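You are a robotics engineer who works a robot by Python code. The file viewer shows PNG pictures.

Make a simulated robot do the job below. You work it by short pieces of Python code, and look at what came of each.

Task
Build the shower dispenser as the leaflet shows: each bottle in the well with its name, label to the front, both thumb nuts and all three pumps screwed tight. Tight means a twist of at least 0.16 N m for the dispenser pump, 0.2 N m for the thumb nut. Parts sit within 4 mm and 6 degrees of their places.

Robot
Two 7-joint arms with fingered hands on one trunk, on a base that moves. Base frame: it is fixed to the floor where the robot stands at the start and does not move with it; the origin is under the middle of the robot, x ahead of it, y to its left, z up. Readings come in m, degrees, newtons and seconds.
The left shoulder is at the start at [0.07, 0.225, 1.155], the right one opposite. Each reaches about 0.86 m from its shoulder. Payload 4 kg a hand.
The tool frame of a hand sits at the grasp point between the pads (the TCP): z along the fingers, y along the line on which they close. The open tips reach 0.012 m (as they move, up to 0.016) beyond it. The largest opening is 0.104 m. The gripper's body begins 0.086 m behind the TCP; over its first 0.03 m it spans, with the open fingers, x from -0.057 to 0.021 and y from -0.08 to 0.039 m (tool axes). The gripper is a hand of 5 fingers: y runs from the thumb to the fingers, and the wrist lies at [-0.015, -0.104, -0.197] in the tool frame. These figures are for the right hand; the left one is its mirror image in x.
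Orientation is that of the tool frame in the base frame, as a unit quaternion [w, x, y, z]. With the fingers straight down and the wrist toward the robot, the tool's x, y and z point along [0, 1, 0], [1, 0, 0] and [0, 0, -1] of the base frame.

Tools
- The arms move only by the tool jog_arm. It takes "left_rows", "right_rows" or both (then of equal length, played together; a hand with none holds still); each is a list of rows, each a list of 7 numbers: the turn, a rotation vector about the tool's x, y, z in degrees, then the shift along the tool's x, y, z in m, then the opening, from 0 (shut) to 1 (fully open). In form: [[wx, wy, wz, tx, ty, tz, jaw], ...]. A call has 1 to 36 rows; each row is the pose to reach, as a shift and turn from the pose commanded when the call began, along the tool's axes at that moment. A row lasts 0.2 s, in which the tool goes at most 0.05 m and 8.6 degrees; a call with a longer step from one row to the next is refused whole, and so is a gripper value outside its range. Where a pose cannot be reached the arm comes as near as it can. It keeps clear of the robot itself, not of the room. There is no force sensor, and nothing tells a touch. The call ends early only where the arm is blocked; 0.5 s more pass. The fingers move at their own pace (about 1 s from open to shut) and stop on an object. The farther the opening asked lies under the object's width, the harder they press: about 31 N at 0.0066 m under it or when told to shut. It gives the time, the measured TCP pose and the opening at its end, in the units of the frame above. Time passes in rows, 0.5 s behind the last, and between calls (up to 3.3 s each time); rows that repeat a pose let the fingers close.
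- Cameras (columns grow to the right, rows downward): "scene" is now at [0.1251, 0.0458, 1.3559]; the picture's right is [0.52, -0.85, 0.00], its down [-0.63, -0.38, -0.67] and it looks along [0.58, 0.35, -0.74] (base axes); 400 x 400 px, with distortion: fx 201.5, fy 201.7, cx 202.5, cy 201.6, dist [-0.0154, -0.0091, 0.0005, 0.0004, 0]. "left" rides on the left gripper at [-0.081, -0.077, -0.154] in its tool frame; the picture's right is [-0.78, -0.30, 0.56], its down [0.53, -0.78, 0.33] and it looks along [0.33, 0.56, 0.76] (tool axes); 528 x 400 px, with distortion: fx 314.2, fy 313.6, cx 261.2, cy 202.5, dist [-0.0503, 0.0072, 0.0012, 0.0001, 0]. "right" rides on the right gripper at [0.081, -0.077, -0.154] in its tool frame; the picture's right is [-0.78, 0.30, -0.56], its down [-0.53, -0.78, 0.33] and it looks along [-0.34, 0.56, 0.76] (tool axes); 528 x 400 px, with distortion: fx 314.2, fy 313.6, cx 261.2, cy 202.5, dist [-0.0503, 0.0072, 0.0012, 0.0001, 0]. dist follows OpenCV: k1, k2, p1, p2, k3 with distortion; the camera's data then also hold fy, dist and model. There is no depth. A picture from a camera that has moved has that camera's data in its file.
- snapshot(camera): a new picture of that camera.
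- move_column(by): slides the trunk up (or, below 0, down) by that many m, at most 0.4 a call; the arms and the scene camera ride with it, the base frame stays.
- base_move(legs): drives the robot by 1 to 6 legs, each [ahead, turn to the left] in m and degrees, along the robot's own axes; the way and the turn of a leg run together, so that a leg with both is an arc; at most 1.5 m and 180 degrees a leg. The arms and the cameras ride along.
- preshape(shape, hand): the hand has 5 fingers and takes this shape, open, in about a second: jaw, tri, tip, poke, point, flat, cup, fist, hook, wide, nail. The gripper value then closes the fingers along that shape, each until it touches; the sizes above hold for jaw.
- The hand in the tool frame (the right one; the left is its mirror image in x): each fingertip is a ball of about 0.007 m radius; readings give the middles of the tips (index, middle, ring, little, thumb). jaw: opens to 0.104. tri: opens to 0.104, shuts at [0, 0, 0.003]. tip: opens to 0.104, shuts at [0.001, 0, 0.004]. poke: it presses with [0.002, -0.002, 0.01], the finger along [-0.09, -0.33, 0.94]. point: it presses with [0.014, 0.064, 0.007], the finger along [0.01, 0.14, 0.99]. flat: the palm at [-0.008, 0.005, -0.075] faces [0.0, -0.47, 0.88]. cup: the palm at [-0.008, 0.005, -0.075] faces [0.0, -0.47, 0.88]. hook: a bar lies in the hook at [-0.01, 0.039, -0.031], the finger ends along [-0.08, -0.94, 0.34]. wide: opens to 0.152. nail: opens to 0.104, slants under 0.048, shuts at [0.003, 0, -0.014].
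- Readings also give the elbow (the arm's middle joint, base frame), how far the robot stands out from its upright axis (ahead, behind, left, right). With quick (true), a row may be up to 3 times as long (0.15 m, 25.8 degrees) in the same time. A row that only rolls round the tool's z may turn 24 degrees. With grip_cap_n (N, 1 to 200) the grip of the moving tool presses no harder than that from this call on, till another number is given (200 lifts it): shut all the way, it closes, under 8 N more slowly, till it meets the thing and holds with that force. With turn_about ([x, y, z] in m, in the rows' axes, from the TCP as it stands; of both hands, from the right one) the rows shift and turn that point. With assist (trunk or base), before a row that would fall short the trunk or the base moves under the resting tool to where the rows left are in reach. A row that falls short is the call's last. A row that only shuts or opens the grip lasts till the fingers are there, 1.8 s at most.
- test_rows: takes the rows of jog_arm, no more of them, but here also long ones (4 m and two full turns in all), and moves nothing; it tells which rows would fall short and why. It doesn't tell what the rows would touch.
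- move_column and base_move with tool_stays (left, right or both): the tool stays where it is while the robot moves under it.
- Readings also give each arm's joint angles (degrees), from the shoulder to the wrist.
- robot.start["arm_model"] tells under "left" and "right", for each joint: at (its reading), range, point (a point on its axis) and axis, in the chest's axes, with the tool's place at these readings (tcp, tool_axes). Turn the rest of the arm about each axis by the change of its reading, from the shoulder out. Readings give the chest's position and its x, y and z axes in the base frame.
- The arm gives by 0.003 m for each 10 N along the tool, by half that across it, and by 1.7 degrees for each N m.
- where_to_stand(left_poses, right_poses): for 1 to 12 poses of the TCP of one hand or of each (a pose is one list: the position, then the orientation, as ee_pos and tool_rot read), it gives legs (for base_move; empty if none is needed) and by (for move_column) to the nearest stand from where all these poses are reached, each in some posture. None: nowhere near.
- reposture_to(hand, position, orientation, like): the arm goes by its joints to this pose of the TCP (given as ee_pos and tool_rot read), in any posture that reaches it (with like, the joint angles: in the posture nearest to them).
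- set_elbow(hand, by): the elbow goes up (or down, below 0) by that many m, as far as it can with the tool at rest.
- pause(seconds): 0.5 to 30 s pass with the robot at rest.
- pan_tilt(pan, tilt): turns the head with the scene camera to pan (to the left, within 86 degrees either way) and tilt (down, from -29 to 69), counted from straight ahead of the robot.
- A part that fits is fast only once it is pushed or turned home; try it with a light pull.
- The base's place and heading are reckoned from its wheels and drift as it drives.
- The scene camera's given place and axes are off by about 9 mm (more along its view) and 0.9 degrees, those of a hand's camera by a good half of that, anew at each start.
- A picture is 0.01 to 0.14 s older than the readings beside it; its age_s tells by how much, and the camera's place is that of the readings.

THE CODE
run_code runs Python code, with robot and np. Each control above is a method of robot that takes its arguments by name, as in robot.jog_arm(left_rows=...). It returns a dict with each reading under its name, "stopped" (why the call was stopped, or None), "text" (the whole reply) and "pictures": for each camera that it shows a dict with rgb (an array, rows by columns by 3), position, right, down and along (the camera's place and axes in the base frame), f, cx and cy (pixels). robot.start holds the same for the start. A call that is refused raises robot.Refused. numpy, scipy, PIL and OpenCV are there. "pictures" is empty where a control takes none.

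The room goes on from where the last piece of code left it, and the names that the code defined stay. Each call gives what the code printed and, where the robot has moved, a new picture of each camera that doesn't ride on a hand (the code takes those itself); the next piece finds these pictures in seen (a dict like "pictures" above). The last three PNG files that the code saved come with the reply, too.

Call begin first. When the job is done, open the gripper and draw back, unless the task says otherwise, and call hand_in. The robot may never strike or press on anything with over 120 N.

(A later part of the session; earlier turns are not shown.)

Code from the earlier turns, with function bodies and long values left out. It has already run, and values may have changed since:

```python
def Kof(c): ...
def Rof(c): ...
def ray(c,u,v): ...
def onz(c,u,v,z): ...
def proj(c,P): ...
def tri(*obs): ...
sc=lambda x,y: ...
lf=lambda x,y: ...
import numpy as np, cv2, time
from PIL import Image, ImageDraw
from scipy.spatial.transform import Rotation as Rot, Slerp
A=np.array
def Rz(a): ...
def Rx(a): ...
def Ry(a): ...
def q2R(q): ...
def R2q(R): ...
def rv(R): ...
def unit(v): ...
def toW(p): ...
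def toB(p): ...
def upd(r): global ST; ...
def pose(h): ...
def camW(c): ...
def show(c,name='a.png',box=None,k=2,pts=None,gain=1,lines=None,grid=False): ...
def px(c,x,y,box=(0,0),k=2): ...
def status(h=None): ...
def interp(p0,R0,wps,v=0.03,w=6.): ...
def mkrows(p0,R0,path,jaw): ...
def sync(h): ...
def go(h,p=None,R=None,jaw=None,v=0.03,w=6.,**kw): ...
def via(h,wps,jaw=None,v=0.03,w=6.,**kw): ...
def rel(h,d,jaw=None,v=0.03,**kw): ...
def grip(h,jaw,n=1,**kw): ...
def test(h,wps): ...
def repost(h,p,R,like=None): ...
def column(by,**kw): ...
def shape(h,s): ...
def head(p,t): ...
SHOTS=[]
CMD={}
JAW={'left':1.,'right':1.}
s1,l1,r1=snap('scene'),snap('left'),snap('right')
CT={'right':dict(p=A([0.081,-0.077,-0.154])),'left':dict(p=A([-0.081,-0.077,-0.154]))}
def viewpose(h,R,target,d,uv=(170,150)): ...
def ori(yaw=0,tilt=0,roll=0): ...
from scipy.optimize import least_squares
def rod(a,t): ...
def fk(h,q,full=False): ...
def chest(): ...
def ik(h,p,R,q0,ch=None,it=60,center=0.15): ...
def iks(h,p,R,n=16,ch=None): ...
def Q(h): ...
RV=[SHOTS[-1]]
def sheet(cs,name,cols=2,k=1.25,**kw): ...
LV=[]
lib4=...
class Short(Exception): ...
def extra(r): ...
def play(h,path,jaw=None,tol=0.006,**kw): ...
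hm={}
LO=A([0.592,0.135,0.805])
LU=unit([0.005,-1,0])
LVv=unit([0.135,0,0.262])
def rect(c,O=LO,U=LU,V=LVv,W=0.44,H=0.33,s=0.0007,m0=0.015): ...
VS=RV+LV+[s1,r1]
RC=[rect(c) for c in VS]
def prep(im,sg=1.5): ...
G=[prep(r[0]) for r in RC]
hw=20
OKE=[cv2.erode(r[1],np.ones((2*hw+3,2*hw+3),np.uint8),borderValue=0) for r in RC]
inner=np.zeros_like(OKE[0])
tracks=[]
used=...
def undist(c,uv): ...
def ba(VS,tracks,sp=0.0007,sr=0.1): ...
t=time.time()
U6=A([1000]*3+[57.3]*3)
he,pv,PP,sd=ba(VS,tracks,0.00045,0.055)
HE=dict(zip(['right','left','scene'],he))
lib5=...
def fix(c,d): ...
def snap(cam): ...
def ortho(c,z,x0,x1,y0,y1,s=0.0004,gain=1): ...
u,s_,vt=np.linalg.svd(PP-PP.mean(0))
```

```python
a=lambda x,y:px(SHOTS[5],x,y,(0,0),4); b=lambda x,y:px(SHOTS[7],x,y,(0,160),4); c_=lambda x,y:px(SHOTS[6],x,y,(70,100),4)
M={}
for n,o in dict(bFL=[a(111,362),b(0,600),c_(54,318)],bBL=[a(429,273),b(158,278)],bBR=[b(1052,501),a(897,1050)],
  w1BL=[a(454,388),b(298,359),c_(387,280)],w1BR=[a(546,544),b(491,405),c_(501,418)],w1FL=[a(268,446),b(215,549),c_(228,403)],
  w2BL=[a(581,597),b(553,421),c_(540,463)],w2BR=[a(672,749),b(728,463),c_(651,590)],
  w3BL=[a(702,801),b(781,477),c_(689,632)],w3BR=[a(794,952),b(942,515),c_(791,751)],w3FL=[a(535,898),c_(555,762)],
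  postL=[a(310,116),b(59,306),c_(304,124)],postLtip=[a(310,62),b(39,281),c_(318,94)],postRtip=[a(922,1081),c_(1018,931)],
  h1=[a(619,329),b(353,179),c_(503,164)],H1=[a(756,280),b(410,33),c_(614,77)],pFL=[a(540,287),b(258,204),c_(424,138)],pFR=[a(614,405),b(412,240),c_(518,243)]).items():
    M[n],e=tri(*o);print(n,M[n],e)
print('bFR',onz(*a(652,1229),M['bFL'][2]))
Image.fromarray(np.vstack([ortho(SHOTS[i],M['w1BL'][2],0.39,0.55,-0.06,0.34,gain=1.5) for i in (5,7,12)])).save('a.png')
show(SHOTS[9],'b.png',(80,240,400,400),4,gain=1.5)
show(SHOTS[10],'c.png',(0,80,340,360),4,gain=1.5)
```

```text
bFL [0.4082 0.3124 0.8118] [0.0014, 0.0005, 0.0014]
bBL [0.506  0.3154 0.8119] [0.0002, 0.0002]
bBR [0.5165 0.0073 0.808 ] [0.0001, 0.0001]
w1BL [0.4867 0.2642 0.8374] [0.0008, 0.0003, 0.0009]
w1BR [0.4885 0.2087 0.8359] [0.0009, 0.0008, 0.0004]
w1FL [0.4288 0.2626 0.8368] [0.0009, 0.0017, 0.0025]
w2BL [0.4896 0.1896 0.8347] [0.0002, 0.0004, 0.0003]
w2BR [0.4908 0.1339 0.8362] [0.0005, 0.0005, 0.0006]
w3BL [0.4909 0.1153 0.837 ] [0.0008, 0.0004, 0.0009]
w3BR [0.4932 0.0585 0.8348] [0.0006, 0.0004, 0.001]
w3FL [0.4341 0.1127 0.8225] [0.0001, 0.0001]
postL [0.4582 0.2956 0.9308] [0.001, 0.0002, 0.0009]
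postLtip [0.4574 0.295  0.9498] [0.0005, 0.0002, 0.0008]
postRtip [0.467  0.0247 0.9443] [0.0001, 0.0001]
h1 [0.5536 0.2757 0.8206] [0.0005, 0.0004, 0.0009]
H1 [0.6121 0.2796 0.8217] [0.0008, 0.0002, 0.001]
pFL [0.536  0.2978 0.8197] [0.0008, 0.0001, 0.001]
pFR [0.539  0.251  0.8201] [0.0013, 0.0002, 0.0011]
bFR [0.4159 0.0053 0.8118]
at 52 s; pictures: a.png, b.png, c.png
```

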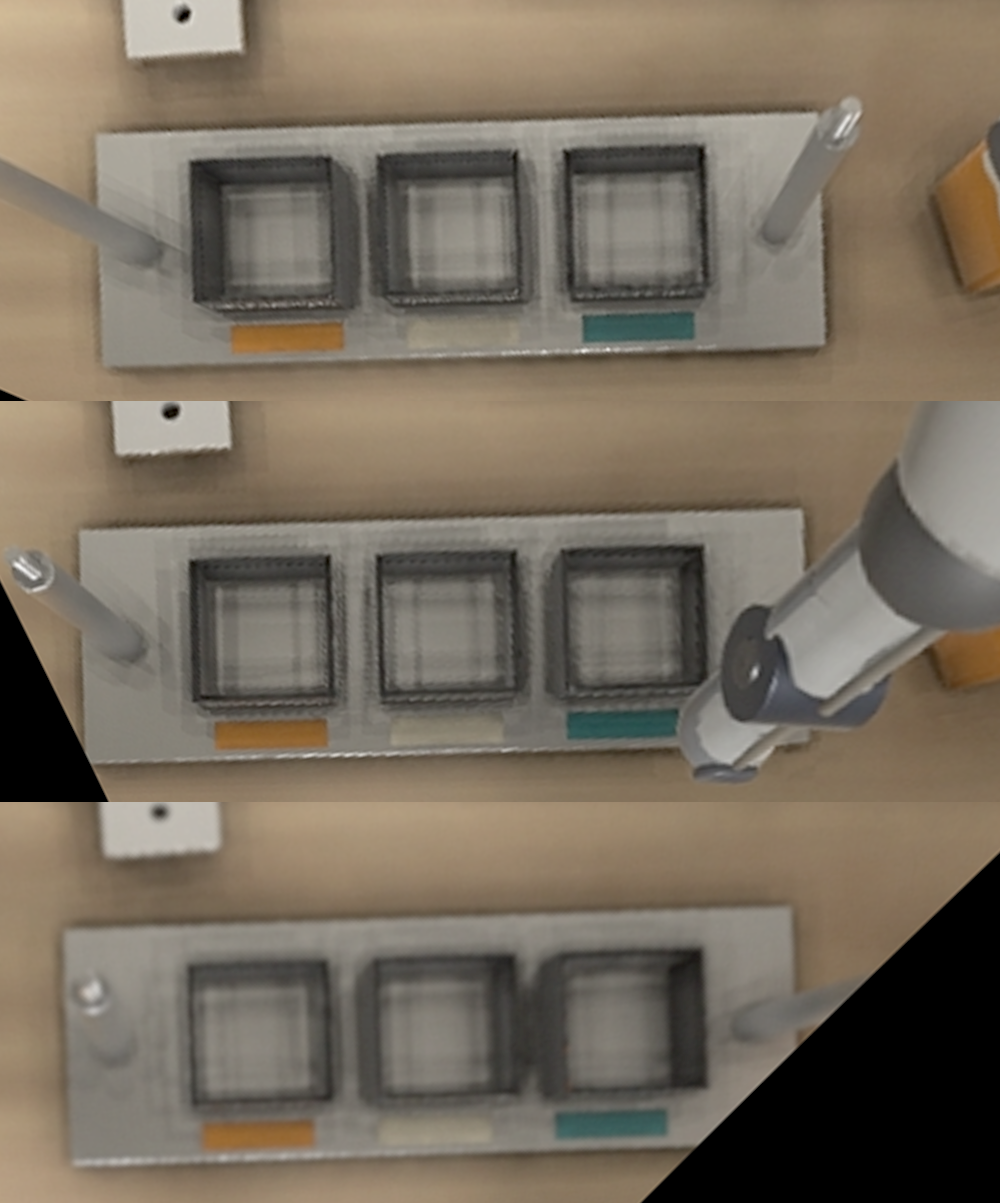

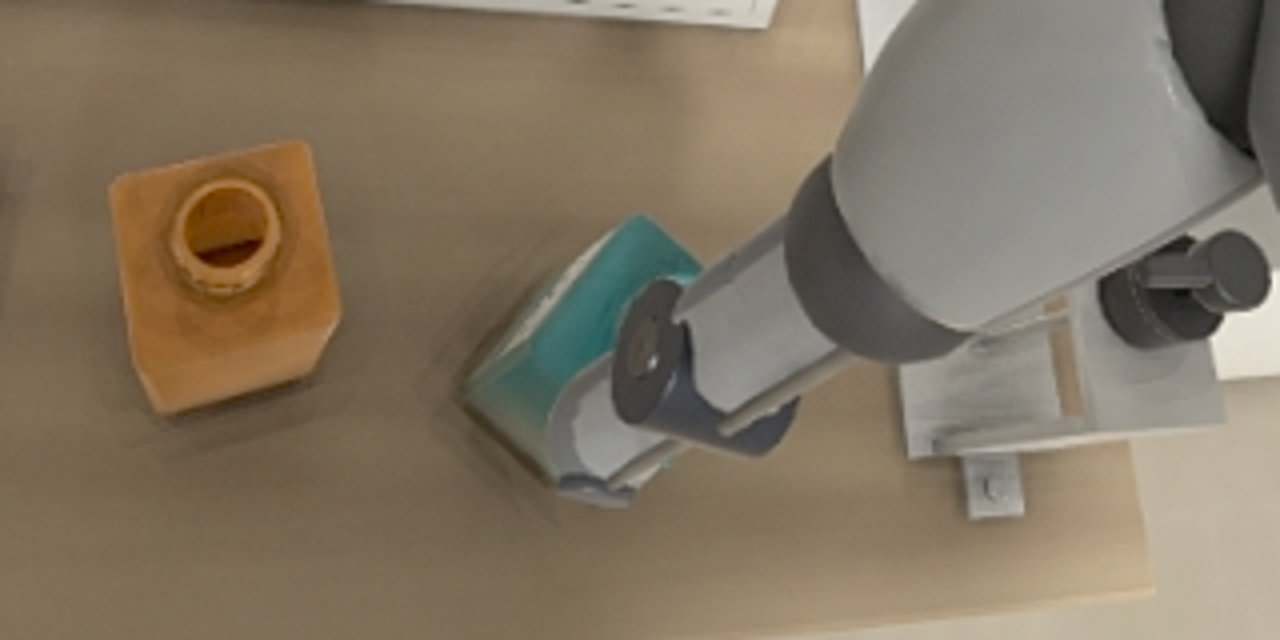

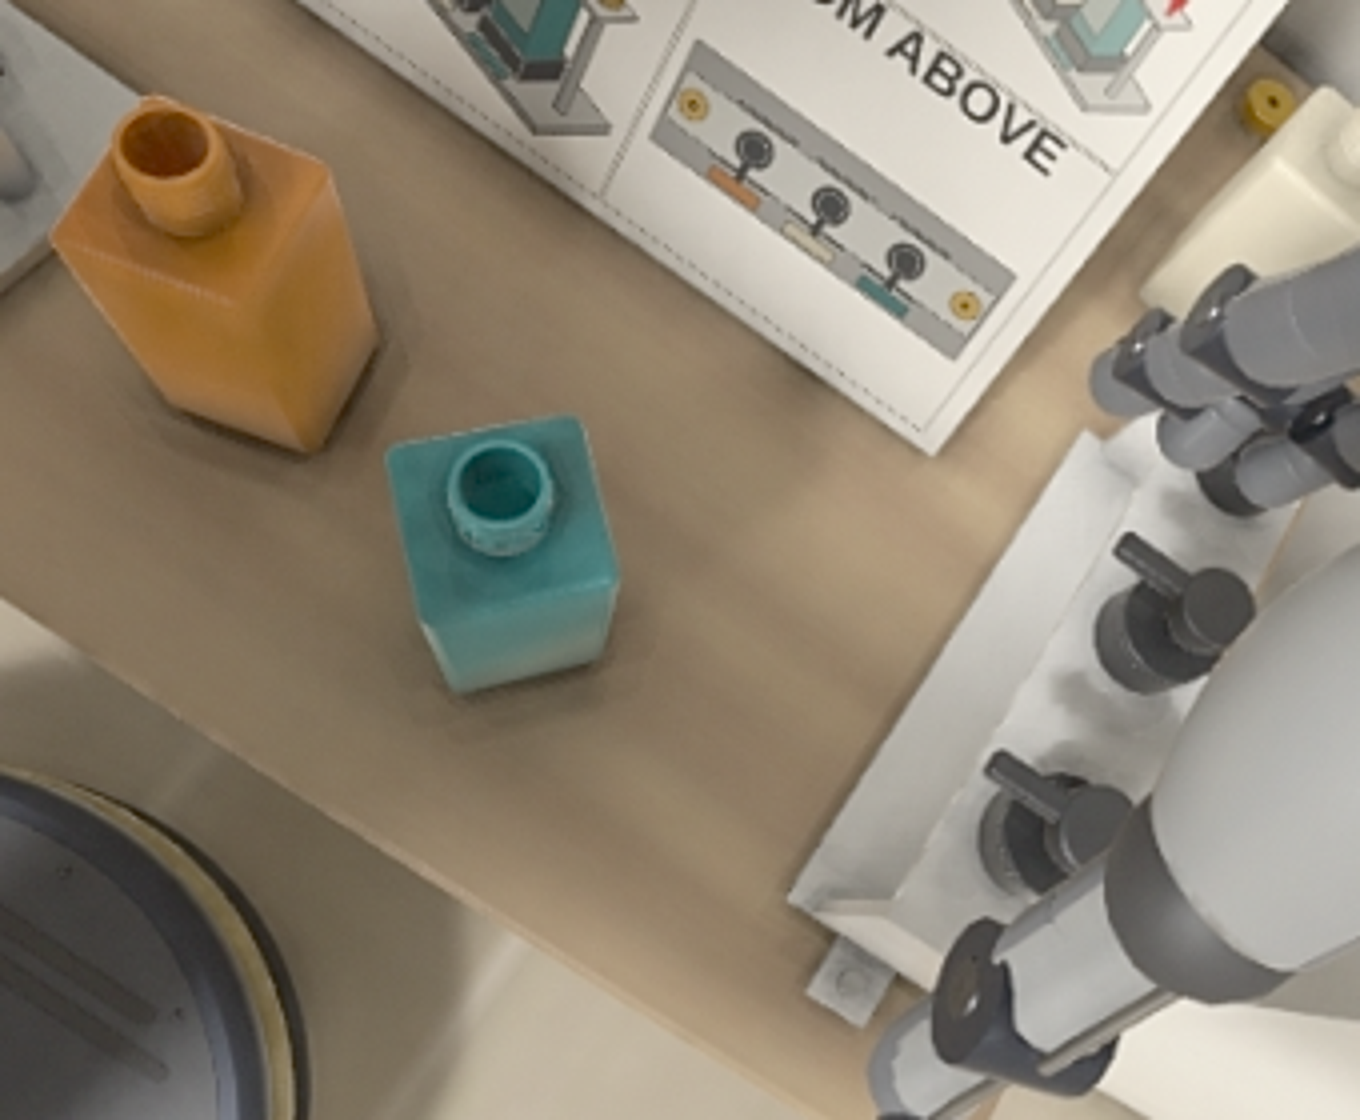

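```python
b=lambda x,y:px(SHOTS[9],x,y,(80,240),4); c_=lambda x,y:px(SHOTS[10],x,y,(0,80),4); a=lambda x,y:px(SHOTS[3],x,y,(0,0),2.5)
for n,o in dict(oN=[b(225,225),c_(165,142),a(97,400)],tN=[c_(500,483),a(206,741)],oS1=[b(340,320),c_(233,307)],oS2=[b(306,141),c_(328,165),a(198,457)],oB=[b(312,373),c_(313,452),a(50,652)],
   tS=[c_(388,450),a(121,680)],tS2=[c_(579,415),a(284,708)],tB=[c_(457,692),a(42,896)],p1=[b(1235,268),c_(1096,818)],p2=[c_(1220,602),a(815,906)],tc=[b(1152,592),px(SHOTS[2],322,735)]).items():
    M[n],e=tri(*o);print(n,M[n],e)
zs=M['oS2'][2]
Image.fromarray(np.vstack([np.hstack([ortho(SHOTS[i],zs,0.41,0.53,-0.26,-0.02,gain=1.5) for i in idx]) for idx in [(3,4),(9,10),(16,17)]])).save('a.png')
show(SHOTS[11],'b.png',(100,150,320,400),5,gain=1.4)
show(SHOTS[2],'c.png',(100,110,280,360),5,gain=1.4)
```

```text
oN [ 0.4709 -0.0739  0.9434] [0.0004, 0.0011, 0.0013]
tN [ 0.4542 -0.1874  0.9421] [0.0002, 0.0002]
oS1 [ 0.4536 -0.1044  0.9227] [0.0002, 0.0002]
oS2 [ 0.4995 -0.0907  0.9201] [0.0001, 0.0006, 0.0006]
oB [ 0.4543 -0.1048  0.8051] [0.001, 0.0004, 0.0007]
tS [ 0.4505 -0.1529  0.9079] [0.0004, 0.0004]
tS2 [ 0.4885 -0.184   0.9117] [0.0002, 0.0002]
tB [ 0.4199 -0.1923  0.7981] [0.0002, 0.0002]
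p1 [ 0.4675 -0.3523  0.9652] [0.001, 0.001]
p2 [ 0.4864 -0.301   1.0774] [0.0169, 0.0169]
tc [ 0.3772 -0.4297  0.796 ] [0.0018, 0.0018]
at 52 s; pictures: a.png, b.png, c.png
```

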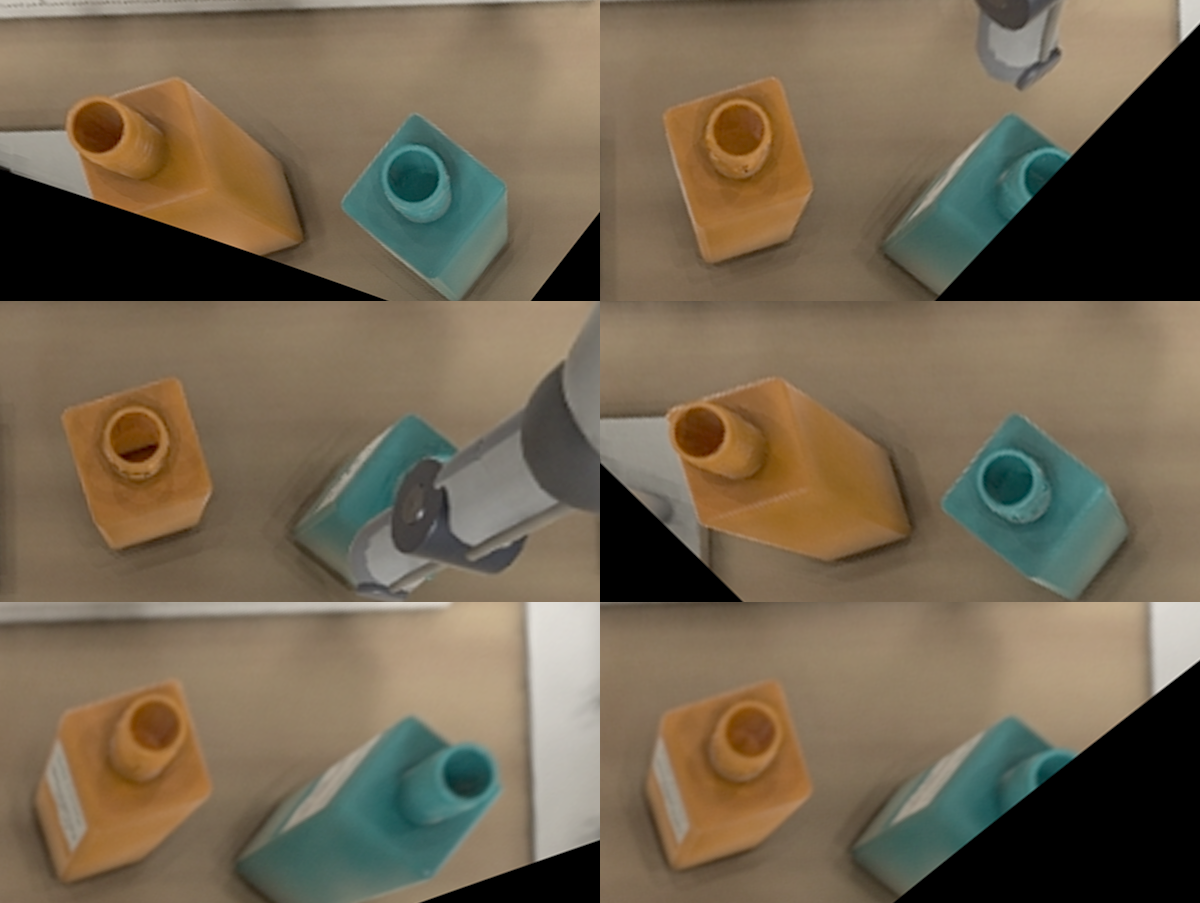

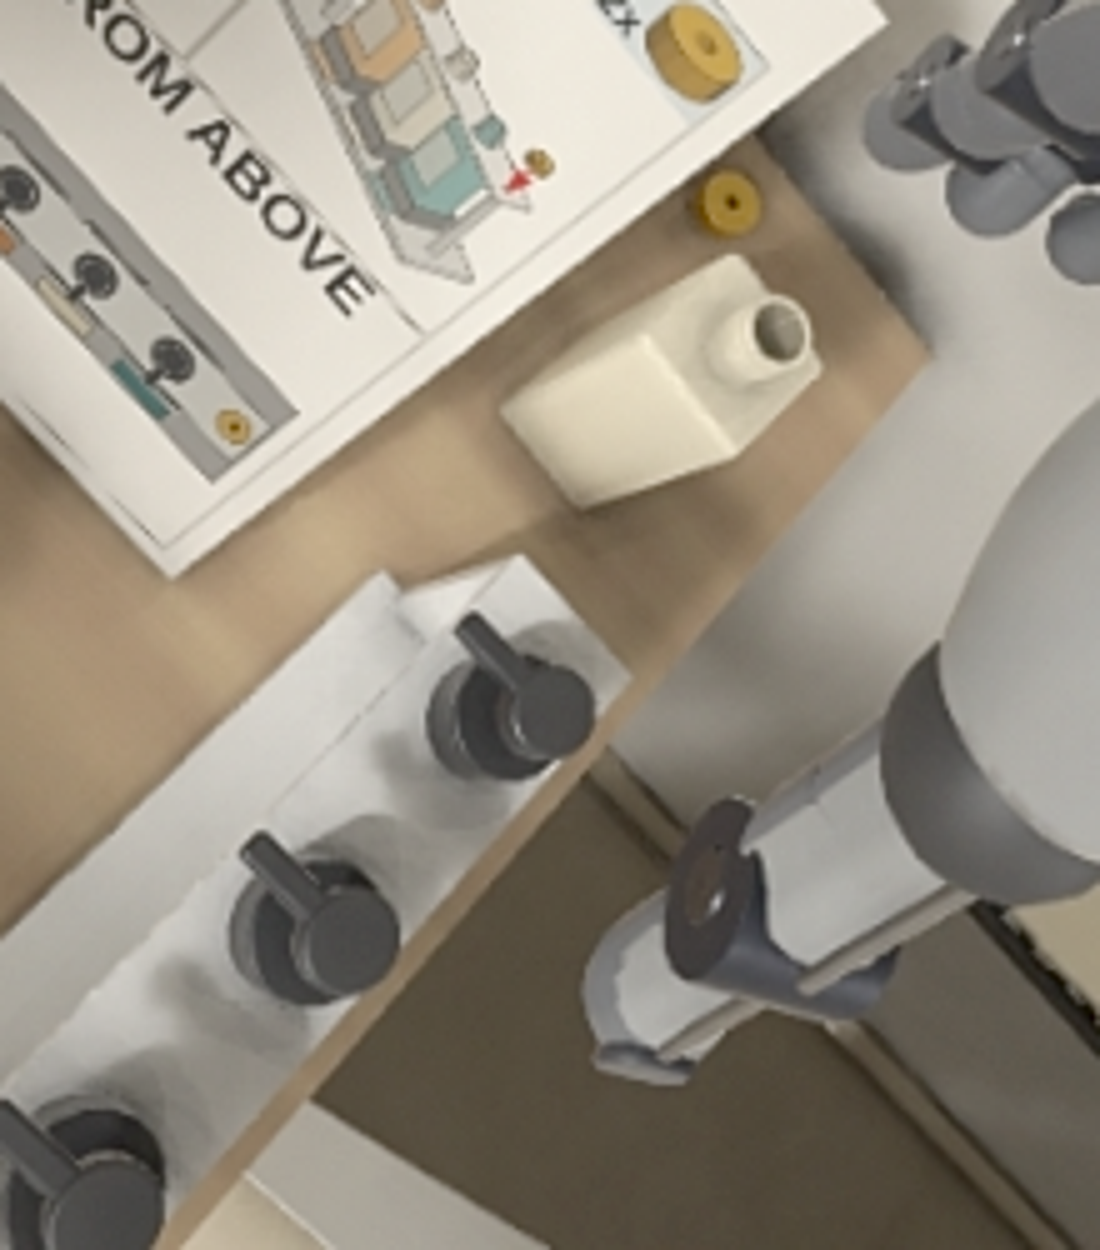

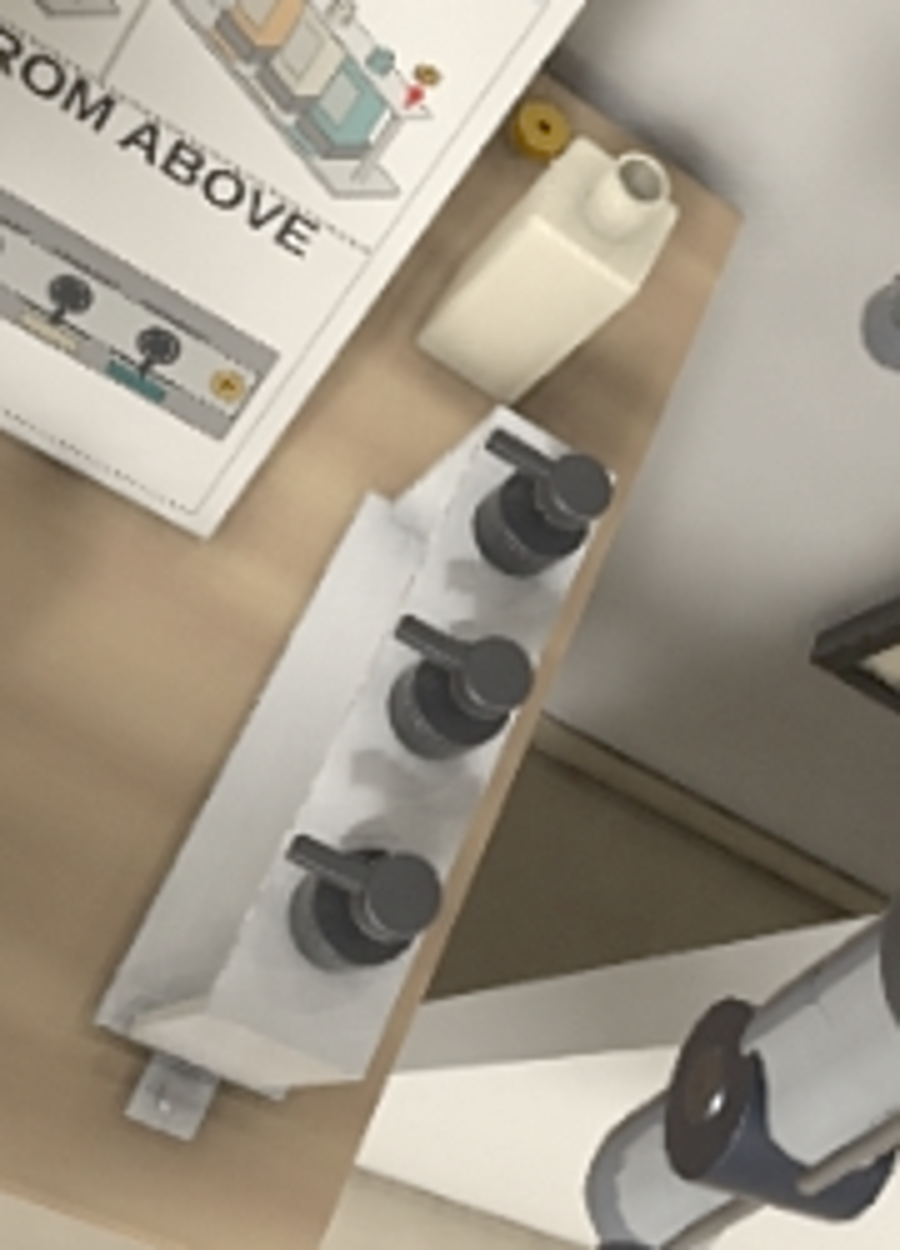

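```python
a=lambda x,y:px(SHOTS[11],x,y,(100,150),5); b=lambda x,y:px(SHOTS[2],x,y,(100,110),5)
for n,o in dict(p1=[a(105,1210),b(402,890),px(SHOTS[10],1096,818,(0,80),4)],p2=[a(352,940),b(497,672),px(SHOTS[10],1220,602,(0,80),4)],p3=[a(554,708),b(580,483)],cN=[a(780,328),b(641,178),px(SHOTS[17],1171-660,60,(0,0),1.25),px(SHOTS[10],435,137,(0,0),1.25)],
   nutR=[a(731,203),b(545,127),px(SHOTS[10],1272,102,(0,80),4)],tbr=[a(932,354),b(744,214)],
   nutL=[px(SHOTS[12],355,52,(0,0),1.25),px(SHOTS[13],1064-660,160,(0,0),1.25),px(SHOTS[19],1026-660,214,(0,0),1.25),px(SHOTS[1],853,38)],
   h2=[px(SHOTS[12],271,129,(0,0),1.25),px(SHOTS[13],1000-660,253,(0,0),1.25),px(SHOTS[7],837-660,90,(0,0),1.25),px(SHOTS[5],1009-660,47,(0,0),1.25)]).items():
    M[n],e=tri(*o);print(n,M[n],e)
print([onz(*a(*u),0.921) for u in [(645,337),(733,456),(735,253),(824,368)]])
def chh(x=0,y=0,z=1.2,yaw=0): return A([x,y,z]),Rz(yaw)
for yaw,tilt in [(60,20),(75,20),(45,30),(60,40),(30,20)]:
  for P in ([0.33,0.10,0.90],[0.38,0.10,0.91]):
    R=ori(yaw,tilt);cp=A(P)+R@CT['right']['p'];d=(R@CT['right']['R']).T@(A([0.432,0.16,0.825])-cp)
    print(yaw,tilt,P,cp.round(2),(d[:2]/d[2]*314+[261,202]).round(),[(q.round(),round(m)) for q,m,el in iks('right',P,R,8)][:2])
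```

```text
p1 [ 0.4687 -0.3546  0.9627] [0.0003, 0.001, 0.0013]
p2 [ 0.537  -0.3532  0.9642] [0.0005, 0.0006, 0.0005]
p3 [ 0.6081 -0.3518  0.9612] [0.0001, 0.0001]
cN [ 0.7434 -0.3266  0.9439] [0.0003, 0.0001, 0.0015, 0.0012]
nutR [ 0.8469 -0.3007  0.8158] [0.0002, 0.0004, 0.0006]
tbr [ 0.8915 -0.4113  0.8007] [0.0004, 0.0004]
nutL [0.8354 0.1319 0.8171] [0.0017, 0.0012, 0.0018, 0.0021]
h2 [0.8225 0.2969 0.8179] [0.0007, 0.0011, 0.0011, 0.0026]
[array([ 0.7179, -0.3036,  0.921 ]), array([ 0.7155, -0.3497,  0.921 ]), array([ 0.7631, -0.3033,  0.921 ]), array([ 0.7624, -0.3511,  0.921 ])]
60 20 [0.33, 0.1, 0.9] [0.2  0.03 1.02] [268. 246.] []
60 20 [0.38, 0.1, 0.91] [0.25 0.03 1.03] [225. 248.] [(array([  -4.,   -7.,  -31.,  121., -160.,   71.,  149.]), 4)]
75 20 [0.33, 0.1, 0.9] [0.22 0.   1.02] [286. 271.] [(array([  -3.,    1.,  -35.,  122., -146.,   73.,  144.]), 18), (array([  52.,   30.,  -92.,  122., -155.,   37., -149.]), 9)]
75 20 [0.38, 0.1, 0.91] [0.27 0.   1.03] [240. 263.] [(array([   7.,    2.,  -34.,  116., -140.,   73.,  146.]), 24), (array([  64.,   29.,  -98.,  116., -147.,   29., -147.]), 17)]
45 30 [0.33, 0.1, 0.9] [0.17 0.06 0.99] [235. 244.] []
45 30 [0.38, 0.1, 0.91] [0.22 0.06 1.  ] [195. 256.] []
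60 40 [0.33, 0.1, 0.9] [0.18 0.   0.97] [247. 284.] [(array([ -23.,   -2.,  -27.,  123., -135.,   46.,  122.]), 21)]
60 40 [0.38, 0.1, 0.91] [0.23 0.   0.98] [204. 287.] [(array([ -14.,   -3.,  -26.,  118., -135.,   48.,  128.]), 20)]
30 20 [0.33, 0.1, 0.9] [0.18 0.11 1.02] [224. 206.] [(array([-10.,   1., -56., 126., -29., -65.,  21.]), 18), (array([-34., -20., -41., 126., 156.,  49., 165.]), 3)]
30 20 [0.38, 0.1, 0.91] [0.23 0.11 1.03] [187. 228.] [(array([  0.,   2., -54., 122., -21., -68.,  22.]), 22), (array([-23., -22., -37., 122., 160.,  56., 165.]), 1)]
at 52 s; pictures: none, as the robot has not moved
```

```python
lib6='''
def follow(h,wps,q=None,ch=None,start=None,verbose=True):
    q=Q(h) if q is None else q; p0,R0=CMD[h] if start is None else start; worst=99;emax=0
    for w in wps:
        for p,R in interp(p0,R0,[w],0.04,10):
            q,e,m,el=ik(h,p,R,q,ch,it=14); worst=min(worst,m); emax=max(emax,e)
        p0,R0=A(w[0],float),w[1]
        if verbose: print('  ',q.round(),'err',round(emax,4),'margin',round(worst),'elbow',el.round(2))
    return q,emax,worst
'''
exec(lib6)
go('left',[0.42,0.44,1.15],ori(-20,0))
wps=[([0.40,-0.05,1.10],ori(20,0)),([0.37,0.10,1.03],ori(55,10)),([0.36,0.11,0.92],ori(62,20))]
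q,e,m=follow('right',wps); test('right',wps)
```

```text
[ 106.   37.  -93.  137. -114.   79.  -96.] err 0.0 margin 2 elbow [ 0.34 -0.41  1.32]
   [  92.   19. -100.  129. -139.   59. -109.] err 0.0 margin 2 elbow [ 0.39 -0.32  1.25]
   [  55.   26.  -93.  124. -163.   49. -130.] err 0.0234 margin 1 elbow [ 0.32 -0.35  1.07]
every row is in reach
right fingertips at the last pose, as now bent (base frame): [[0.493, 0.22, 0.937], [0.505, 0.232, 0.937], [0.519, 0.242, 0.94], [0.536, 0.246, 0.958], [0.569, 0.14, 0.898]]
at 54 s; pictures: scene
```

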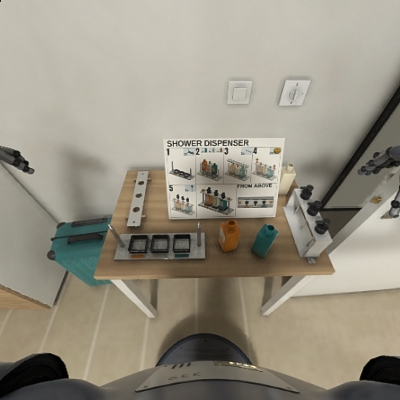

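```python
wps=[([0.42,-0.05,1.08],ori(20,0)),([0.37,0.10,1.03],ori(55,5)),([0.36,0.11,0.92],ori(60,12))]
via('right',wps); status('right'); c=snap('right'); show(c,'a.png',(100,60,400,340),4,gain=1.6)
def vortho(c,O,U,V,W,H,s=0.0002,gain=1.8):
    uu,vv=np.meshgrid(np.arange(-W/2,W/2,s),np.arange(H/2,-H/2,-s))
    P=A(O)+uu[...,None]*A(U)+vv[...,None]*A(V)
    pp=proj(c,P.reshape(-1,3)).reshape(*uu.shape,2).astype(np.float32)
    im=cv2.remap(c['rgb'],pp[...,0],pp[...,1],cv2.INTER_CUBIC)
    return np.clip(255*(im/255.)**(1/gain),0,255).astype('uint8')
Image.fromarray(vortho(c,[0.4325,0.16,0.825],[0.031,-1,0],[0,0,1],0.24,0.05)).save('b.png')
```

```text
right p [0.36   0.1108 0.9203] z [ 0.099  0.183 -0.978] y [0.488 0.848 0.208] w 0.1037 q [80.9, 17.0, -113.2, 122.0, -161.5, 49.2, -104.3] elb [ 0.386 -0.303  1.191]
t 58.7 chest [ 0.0009 -0.0001  1.2464]
at 59 s; pictures: scene, a.png, b.png
```

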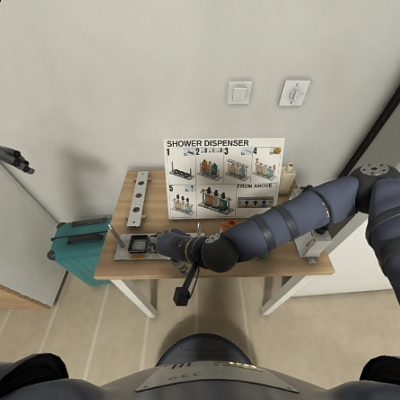

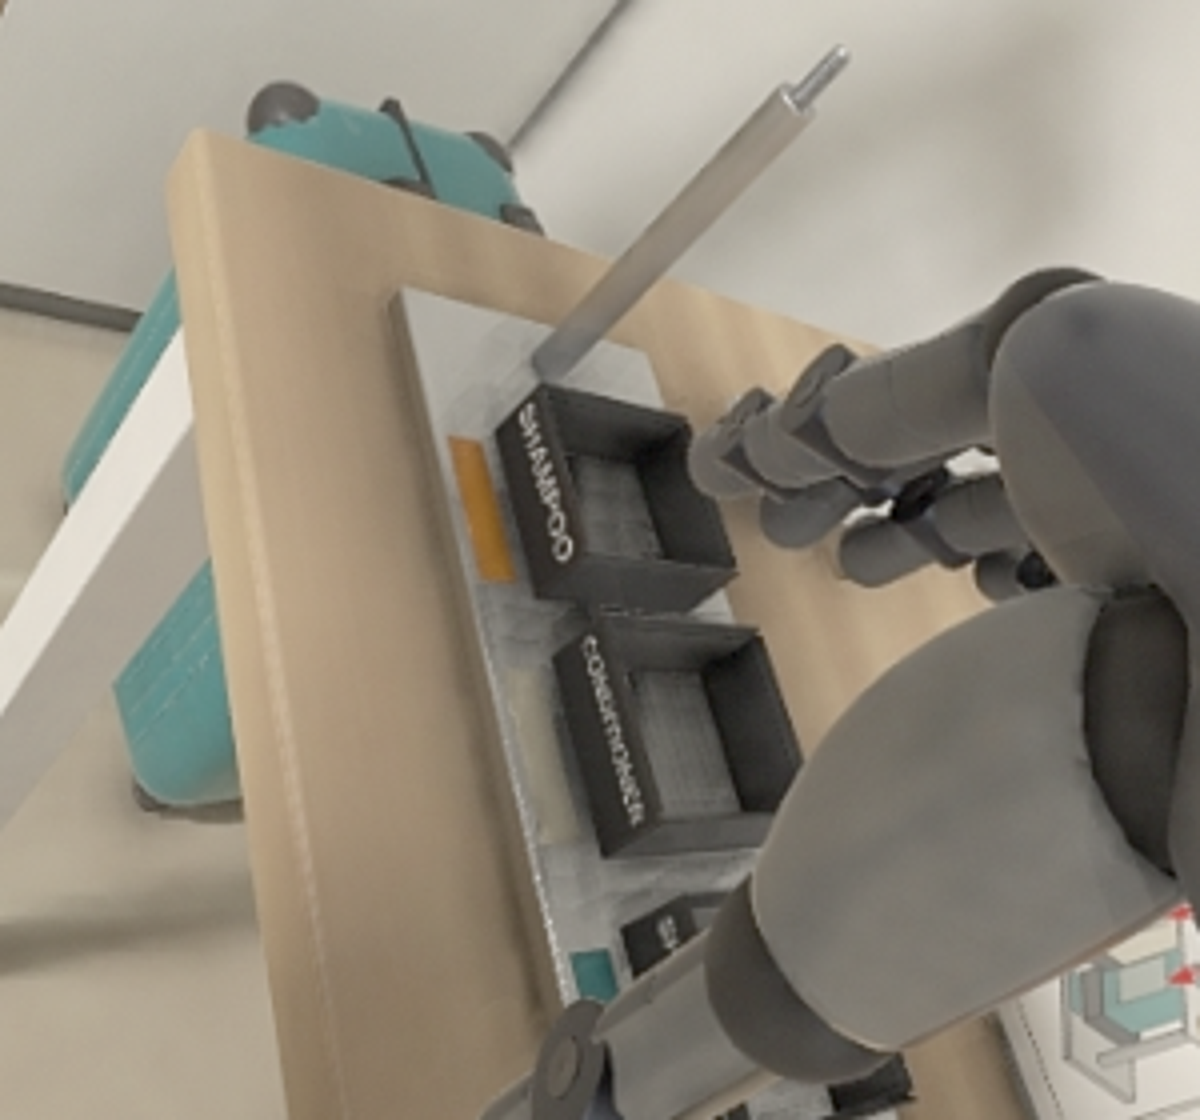

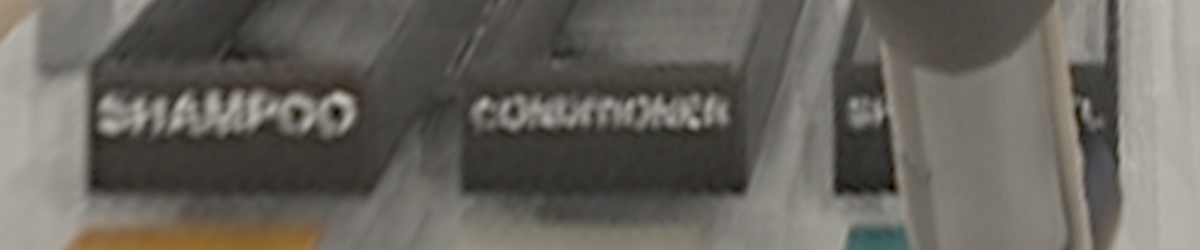

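```python
via('right',[([0.37,0.10,1.03],ori(55,5)),([0.46,-0.07,1.06],ori(0,0))])
cs=[]
for s in ['tri','tip','nail','jaw']:
    shape('right',s)
    for j in [0.5,0.22]:
        w=grip('right',j); print(s,j,w,ST['right_fingertips']); cs.append(snap('right'))
sheet(cs,'a.png',cols=4,k=1.1,box=(180,100,480,400))
for h,P,yaw in [('right',[0.47,-0.0745,0.905],-73),('right',[0.458,0.235,0.915],2),('left',[0.47,-0.0745,0.905],-73),('left',[0.458,0.235,0.915],2),('left',[0.453,-0.188,0.905],-128),('right',[0.453,-0.188,0.905],-39),('right',[0.463,0.086,0.915],92)]:
    for z in (1.25,1.1):
        print(h,yaw,z,[(q.round(),round(m)) for q,m,el in iks(h,P,ori(yaw),8,chh(z=z))][:3])
```

```text
tri 0.5 0.0503 [[0.0091, 0.0326, 0.0043], [-0.0089, 0.0327, 0.004], [-0.0251, -0.0069, -0.0555], [-0.0372, -0.0082, -0.0615], [-0.0001, -0.0331, 0.0028]]
tri 0.22 0.0206 [[0.0096, 0.0174, 0.0037], [-0.0095, 0.0172, 0.0045], [-0.0249, -0.008, -0.0558], [-0.0368, -0.0083, -0.0621], [0.0003, -0.0157, 0.0023]]
tip 0.5 0.0508 [[0.0002, 0.0335, 0.0036], [-0.0088, -0.0047, -0.0473], [-0.0255, -0.0071, -0.0542], [-0.0369, -0.0083, -0.0614], [0.0, -0.0345, 0.0031]]
tip 0.22 0.023 [[0.0016, 0.0171, 0.0028], [-0.0088, -0.0047, -0.0473], [-0.0255, -0.0071, -0.0542], [-0.0366, -0.0078, -0.062], [0.0004, -0.0182, 0.0021]]
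nail 0.5 0.0528 [[0.0014, 0.0327, -0.0107], [-0.0088, -0.0047, -0.0473], [-0.0255, -0.0071, -0.0542], [-0.0366, -0.0078, -0.062], [-0.0002, -0.0343, -0.0124]]
nail 0.22 0.0221 [[0.0034, 0.0183, -0.0133], [-0.0088, -0.0047, -0.0473], [-0.0255, -0.0071, -0.0542], [-0.0358, -0.0074, -0.0623], [0.0016, -0.0192, -0.0154]]
jaw 0.5 0.0511 [[0.006, 0.0326, 0.0043], [-0.0109, 0.0327, 0.0038], [-0.0269, 0.0336, 0.0006], [-0.0424, 0.0361, -0.0119], [-0.0002, -0.0334, 0.0035]]
jaw 0.22 0.0216 [[0.0054, 0.0184, 0.0039], [-0.0111, 0.0194, 0.0046], [-0.0268, 0.019, 0.0003], [-0.0434, 0.0212, -0.0118], [0.0003, -0.0192, 0.0032]]
right -73 1.25 [(array([  94.,    6., -121.,   96., -100.,   95.,  -16.]), 20)]
right -73 1.1 [(array([ 117.,    8., -119.,  102.,  -81.,   96.,  -22.]), 19)]
right 2 1.25 [(array([ 53., -21., -79.,  71.,  12., -94.,  79.]), 2)]
right 2 1.1 [(array([ 84., -20., -82.,  77.,  45., -99.,  89.]), 3), (array([ 105.,  -21., -101.,   77., -109.,   81.,  -80.]), 2)]
left -73 1.25 [(array([  33.,    6.,  -44.,   97., -137.,   81.,  160.]), 12), (array([  87.,   17., -113.,   97., -105.,   30., -165.]), 7), (array([ 108.,    1., -142.,   97., -117.,    3., -129.]), 5)]
left -73 1.1 [(array([  90.,   22.,  -90.,  103.,  -95.,   53., -171.]), 1)]
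left 2 1.25 [(array([  3.,  16.,  -5., 128.,  10., -93.,  15.]), 16), (array([  51.,   64.,  -75.,  128., -151.,   71., -107.]), 13)]
left 2 1.1 [(array([ 57.,  62., -49., 135.,  52., -92.,  62.]), 9), (array([  83.,   68.,  -79.,  135., -124.,   81., -110.]), 9), (array([ -37.,  128.,   30.,  135., -120.,   52.,  -91.]), 9)]
left -128 1.25 [(array([ 70.,  -9., -85.,  53., -76.,  71., 107.]), 14), (array([ 57., -14., -60.,  53.,  77., -85., -73.]), 9)]
left -128 1.1 [(array([ 88.,  -7., -86.,  61., -61.,  74., 116.]), 16), (array([ 120.,  -22., -143.,   61., -163.,  -61., -100.]), 1)]
right -39 1.25 [(array([  87.,   39., -117.,  123., -137.,   92.,  -47.]), 21), (array([   4.,   -6.,  -15.,  123.,  -34., -101.,   38.]), 14)]
right -39 1.1 [(array([ 112.,   41., -114.,  130., -113.,   95.,  -53.]), 14)]
right 92 1.25 [(array([ 35.,  -1., -38.,  90.,  49., -90., -42.]), 22), (array([  53.,   14.,  -65.,   90., -110.,   69.,  151.]), 21)]
right 92 1.1 [(array([ 72.,  15., -66.,  95., -95.,  75., 162.]), 10)]
at 78 s; pictures: scene, a.png
```

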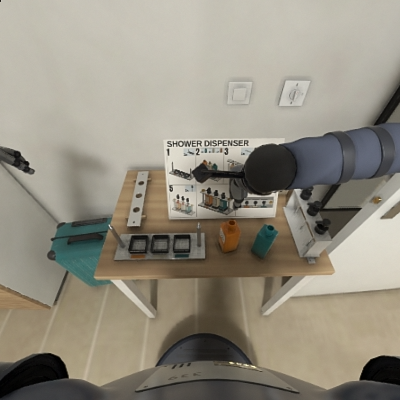

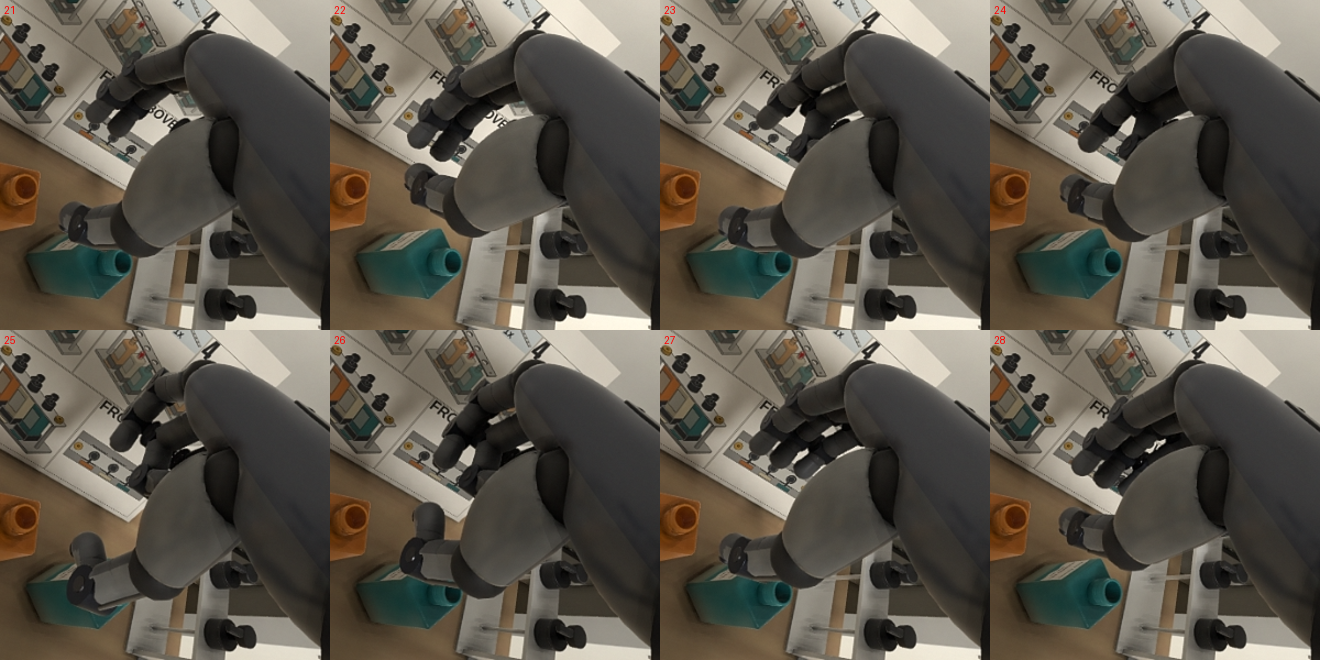

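```python
shape('right','tri')
wps=[([0.33,0.40,1.10],ori(-70,0)),([0.28,0.40,1.02],ori(-125,15))]
q,e,m=follow('left',wps); test('left',wps)
if e<0.003:
    via('left',wps); c=snap('left'); 
    show(c,'a.png',k=2.4,gain=1.4,lines=[[[x,0,z] for z in np.arange(0.3,1.1,0.05)] for x in(0.1,0.15,0.2)]+[[[x,0,0.8] for x in(0,0.1,0.2,0.365)]])
    status('left')
```

```text
[-22.  68.  49. 117. 113. -98. -48.] err 0.0 margin 17 elbow [0.04 0.54 1.14]
   [ -26.   83.   20.  103.  131. -106. -109.] err 0.0 margin 9 elbow [0.07 0.55 1.21]
every row is in reach
left fingertips at the last pose, as now bent (base frame): [[0.262, 0.161, 1.031], [0.277, 0.17, 1.03], [0.291, 0.179, 1.034], [0.299, 0.194, 1.052], [0.205, 0.26, 1.001]]
left p [0.2822 0.4    1.019 ] z [-0.145 -0.213 -0.966] y [-0.556 -0.79   0.258] w 0.1039 q [-25.6, 82.8, 20.2, 103.4, 130.8, -106.2, -108.8] elb [0.073 0.553 1.206]
t 83.9 chest [0.0002 0.0013 1.2445]
at 84 s; pictures: scene, a.png
```

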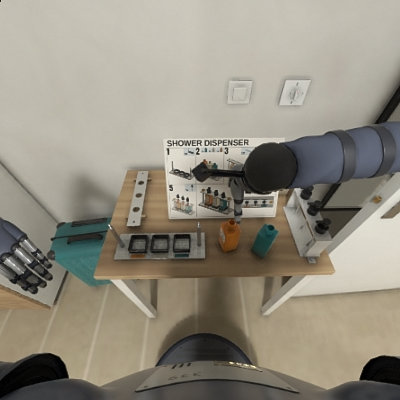

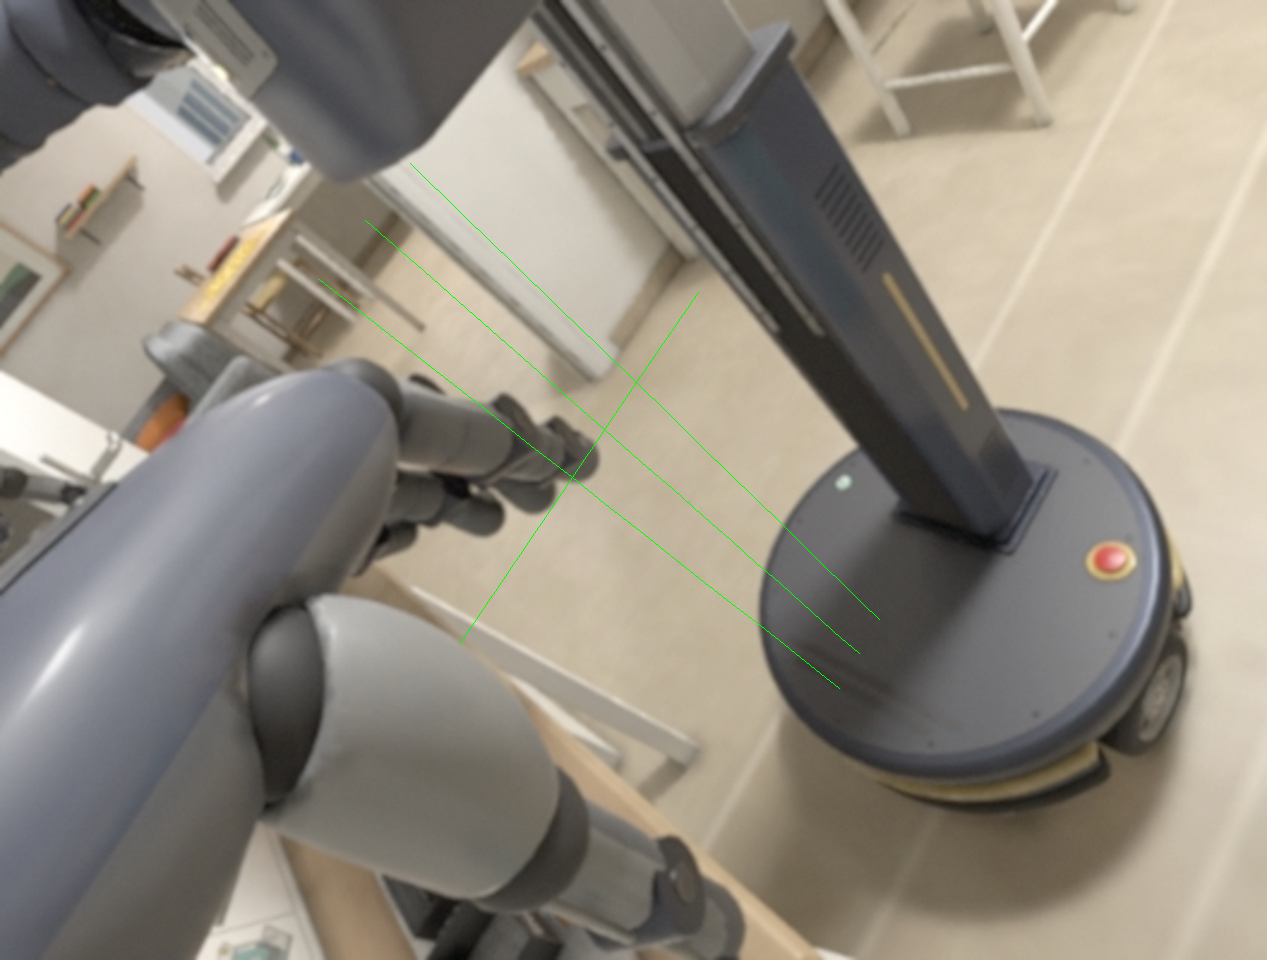

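```python
via('left',[([0.33,0.40,1.10],ori(-70,0)),([0.42,0.44,1.15],ori(-30,0))])
def yrange(h,P,ch,y0,mm=4):
    res=[]
    for q0,m,el in iks(h,P,ori(y0),6,ch)[:3]:
        lim=[]
        for s in(1,-1):
            q=q0;y=y0
            while abs(y-y0)<200:
                q2,e,m,el=ik(h,P,ori(y+10*s),q,ch,it=16,center=0.3)
                if e>0.002 or m<mm or np.abs(q2-q).max()>35:break
                q=q2;y+=10*s
            lim.append(y)
        res.append((lim[0],lim[1],q0.round().astype(int).tolist()))
    return res
t=time.time()
for ch in [chh(0,0,1.25),chh(0.08,0,1.25),chh(0.05,0.2,1.25),chh(0.05,0.2,1.38)]:
    print(ch[0])
    for y in(0.025,0.16,0.295):
        print(' R',y,yrange('right',[0.46,y,0.945],ch,50))
    if ch[0][1]==0: print(' L',yrange('left',[0.46,0.295,0.945],ch,-30))
print(time.time()-t)
```

```text
[0.   0.   1.25]
 R 0.025 [(70, -150, [78, 29, -97, 113, -130, 54, -135]), (250, 50, [22, -1, -30, 113, -159, 95, 171])]
 R 0.16 [(70, -20, [84, 5, -102, 96, -128, 53, -124])]
 R 0.295 [(70, 50, [83, -20, -103, 67, -121, 51, -130])]
 L [(50, -210, [6, 57, -8, 121, 60, -68, 1]), (-10, -230, [7, 25, 12, 121, -135, 95, 160]), (-30, -30, [108, -22, 131, 121, -56, -77, -137])]
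[0.08 0.   1.25]
 R 0.025 [(80, -150, [71, 30, -94, 127, -141, 66, -126])]
 R 0.16 [(80, -10, [81, 4, -102, 109, -137, 63, -112])]
 R 0.295 [(80, 50, [82, -20, -103, 81, -130, 59, -115])]
 L [(-10, -230, [-19, 55, 12, 134, 59, -69, 0]), (-10, -230, [-7, 24, 21, 134, -131, 97, 161]), (-30, -30, [106, -21, 131, 134, -54, -86, -150])]
[0.05 0.2  1.25]
 R 0.025 [(250, 30, [7, 23, -4, 130, -132, 97, 161]), (50, -150, [54, 68, -73, 130, -119, 49, -166])]
 R 0.16 [(70, -150, [68, 43, -89, 128, -134, 59, -139]), (250, 50, [12, 5, -23, 128, -156, 101, 167])]
 R 0.295 [(80, -60, [78, 17, -99, 114, -137, 61, -121])]
[0.05 0.2  1.38]
 R 0.025 [(250, 30, [-5, 18, -5, 116, -140, 78, 144])]
 R 0.16 [(80, 40, [47, 40, -86, 114, -150, 49, -145]), (250, 50, [-2, 4, -21, 114, -160, 78, 153])]
 R 0.295 [(80, -60, [60, 16, -101, 101, -153, 53, -125])]
36.86477971076965
at 88 s; pictures: scene
```

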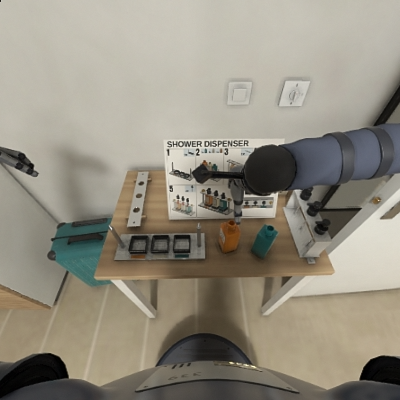

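```python
lib7='''
def circ(c,r,R=np.eye(3),n=36): t=np.linspace(0,2*np.pi,n+1); return A(c)+np.c_[r*np.cos(t),r*np.sin(t),0*t]@R.T
def sq(c,hx,hy,R): return A(c)+A([[hx,hy,0],[hx,-hy,0],[-hx,-hy,0],[-hx,hy,0],[hx,hy,0]])@R.T
def dense(L,n=6): L=A(L); return np.vstack([np.linspace(L[i],L[i+1],n) for i in range(len(L)-1)])
def bottleL(p,R,hw=0.0245,H=0.12):
    b=sq(p,hw,hw,R);t=sq(A(p)+R[:,2]*H,hw,hw,R)
    return [dense(b),dense(t),circ(A(p)+R[:,2]*(H+0.022),0.012,R)]+[dense([b[i],t[i]]) for i in range(4)]
def baseL():
    R=Rz(BYAW);L=[]
    for k in(1,0,-1): L.append(dense(sq(BC+R@[0,k*0.0747,0.836],0.028,0.028,R)))
    L.append(dense(sq(BC+[0,0,0.811],0.05,0.154,R)))
    for k in(1,-1): L+=[circ(BC+R@[0,k*0.135,0.930],0.007),circ(BC+R@[0,k*0.135,0.947],0.003)]
    return L
'''
exec(lib7)
BC=A([0.4607,0.1604,0]);BYAW=1.8
TB=A([0.4535,-0.188,0.801]);TY=51.3-180
wps=[([0.4535,-0.188,1.06],ori(-60)),([0.4535,-0.188,1.05],ori(TY)),([0.4535,-0.188,0.975],ori(TY))]
q,e,m=follow('right',wps+[([0.4535,-0.188,0.907],ori(TY))]); test('right',wps)
if e<0.003:
    via('right',wps,jaw=0.8); status('right'); c=snap('right')
    show(c,'a.png',(60,120,360,400),4,gain=1.5,lines=bottleL(TB,Rz(TY)))
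    show(SHOTS[5],'b.png',(0,0,264,320),4,gain=1.4,lines=baseL())
```

```text
[ 116.   33. -117.  123.  -99.   99.  -35.] err 0.0 margin 16 elbow [ 0.33 -0.39  1.37]
   [ 114.   24. -123.   97.  -62.  103.   10.] err 0.0 margin 12 elbow [ 0.36 -0.34  1.36]
   [ 104.   23. -123.   95.  -70.   99.   12.] err 0.0 margin 12 elbow [ 0.37 -0.34  1.31]
   [  94.   23. -122.   91.  -77.   96.   13.] err 0.0 margin 12 elbow [ 0.38 -0.34  1.26]
every row is in reach
right fingertips at the last pose, as now bent (base frame): [[0.881, 0.114, 0.972], [0.867, 0.103, 0.971], [0.82, 0.153, 1.03], [0.809, 0.148, 1.037], [0.816, 0.21, 0.973]]
right p [ 0.4533 -0.1878  0.9743] z [-0.    -0.003 -1.   ] y [-0.628 -0.779  0.002] w 0.0822 q [103.6, 23.4, -122.1, 95.0, -70.0, 99.2, 12.8] elb [ 0.374 -0.342  1.309]
t 93.2 chest [ 0.0013 -0.0005  1.2467]
at 93 s; pictures: scene, a.png, b.png
```

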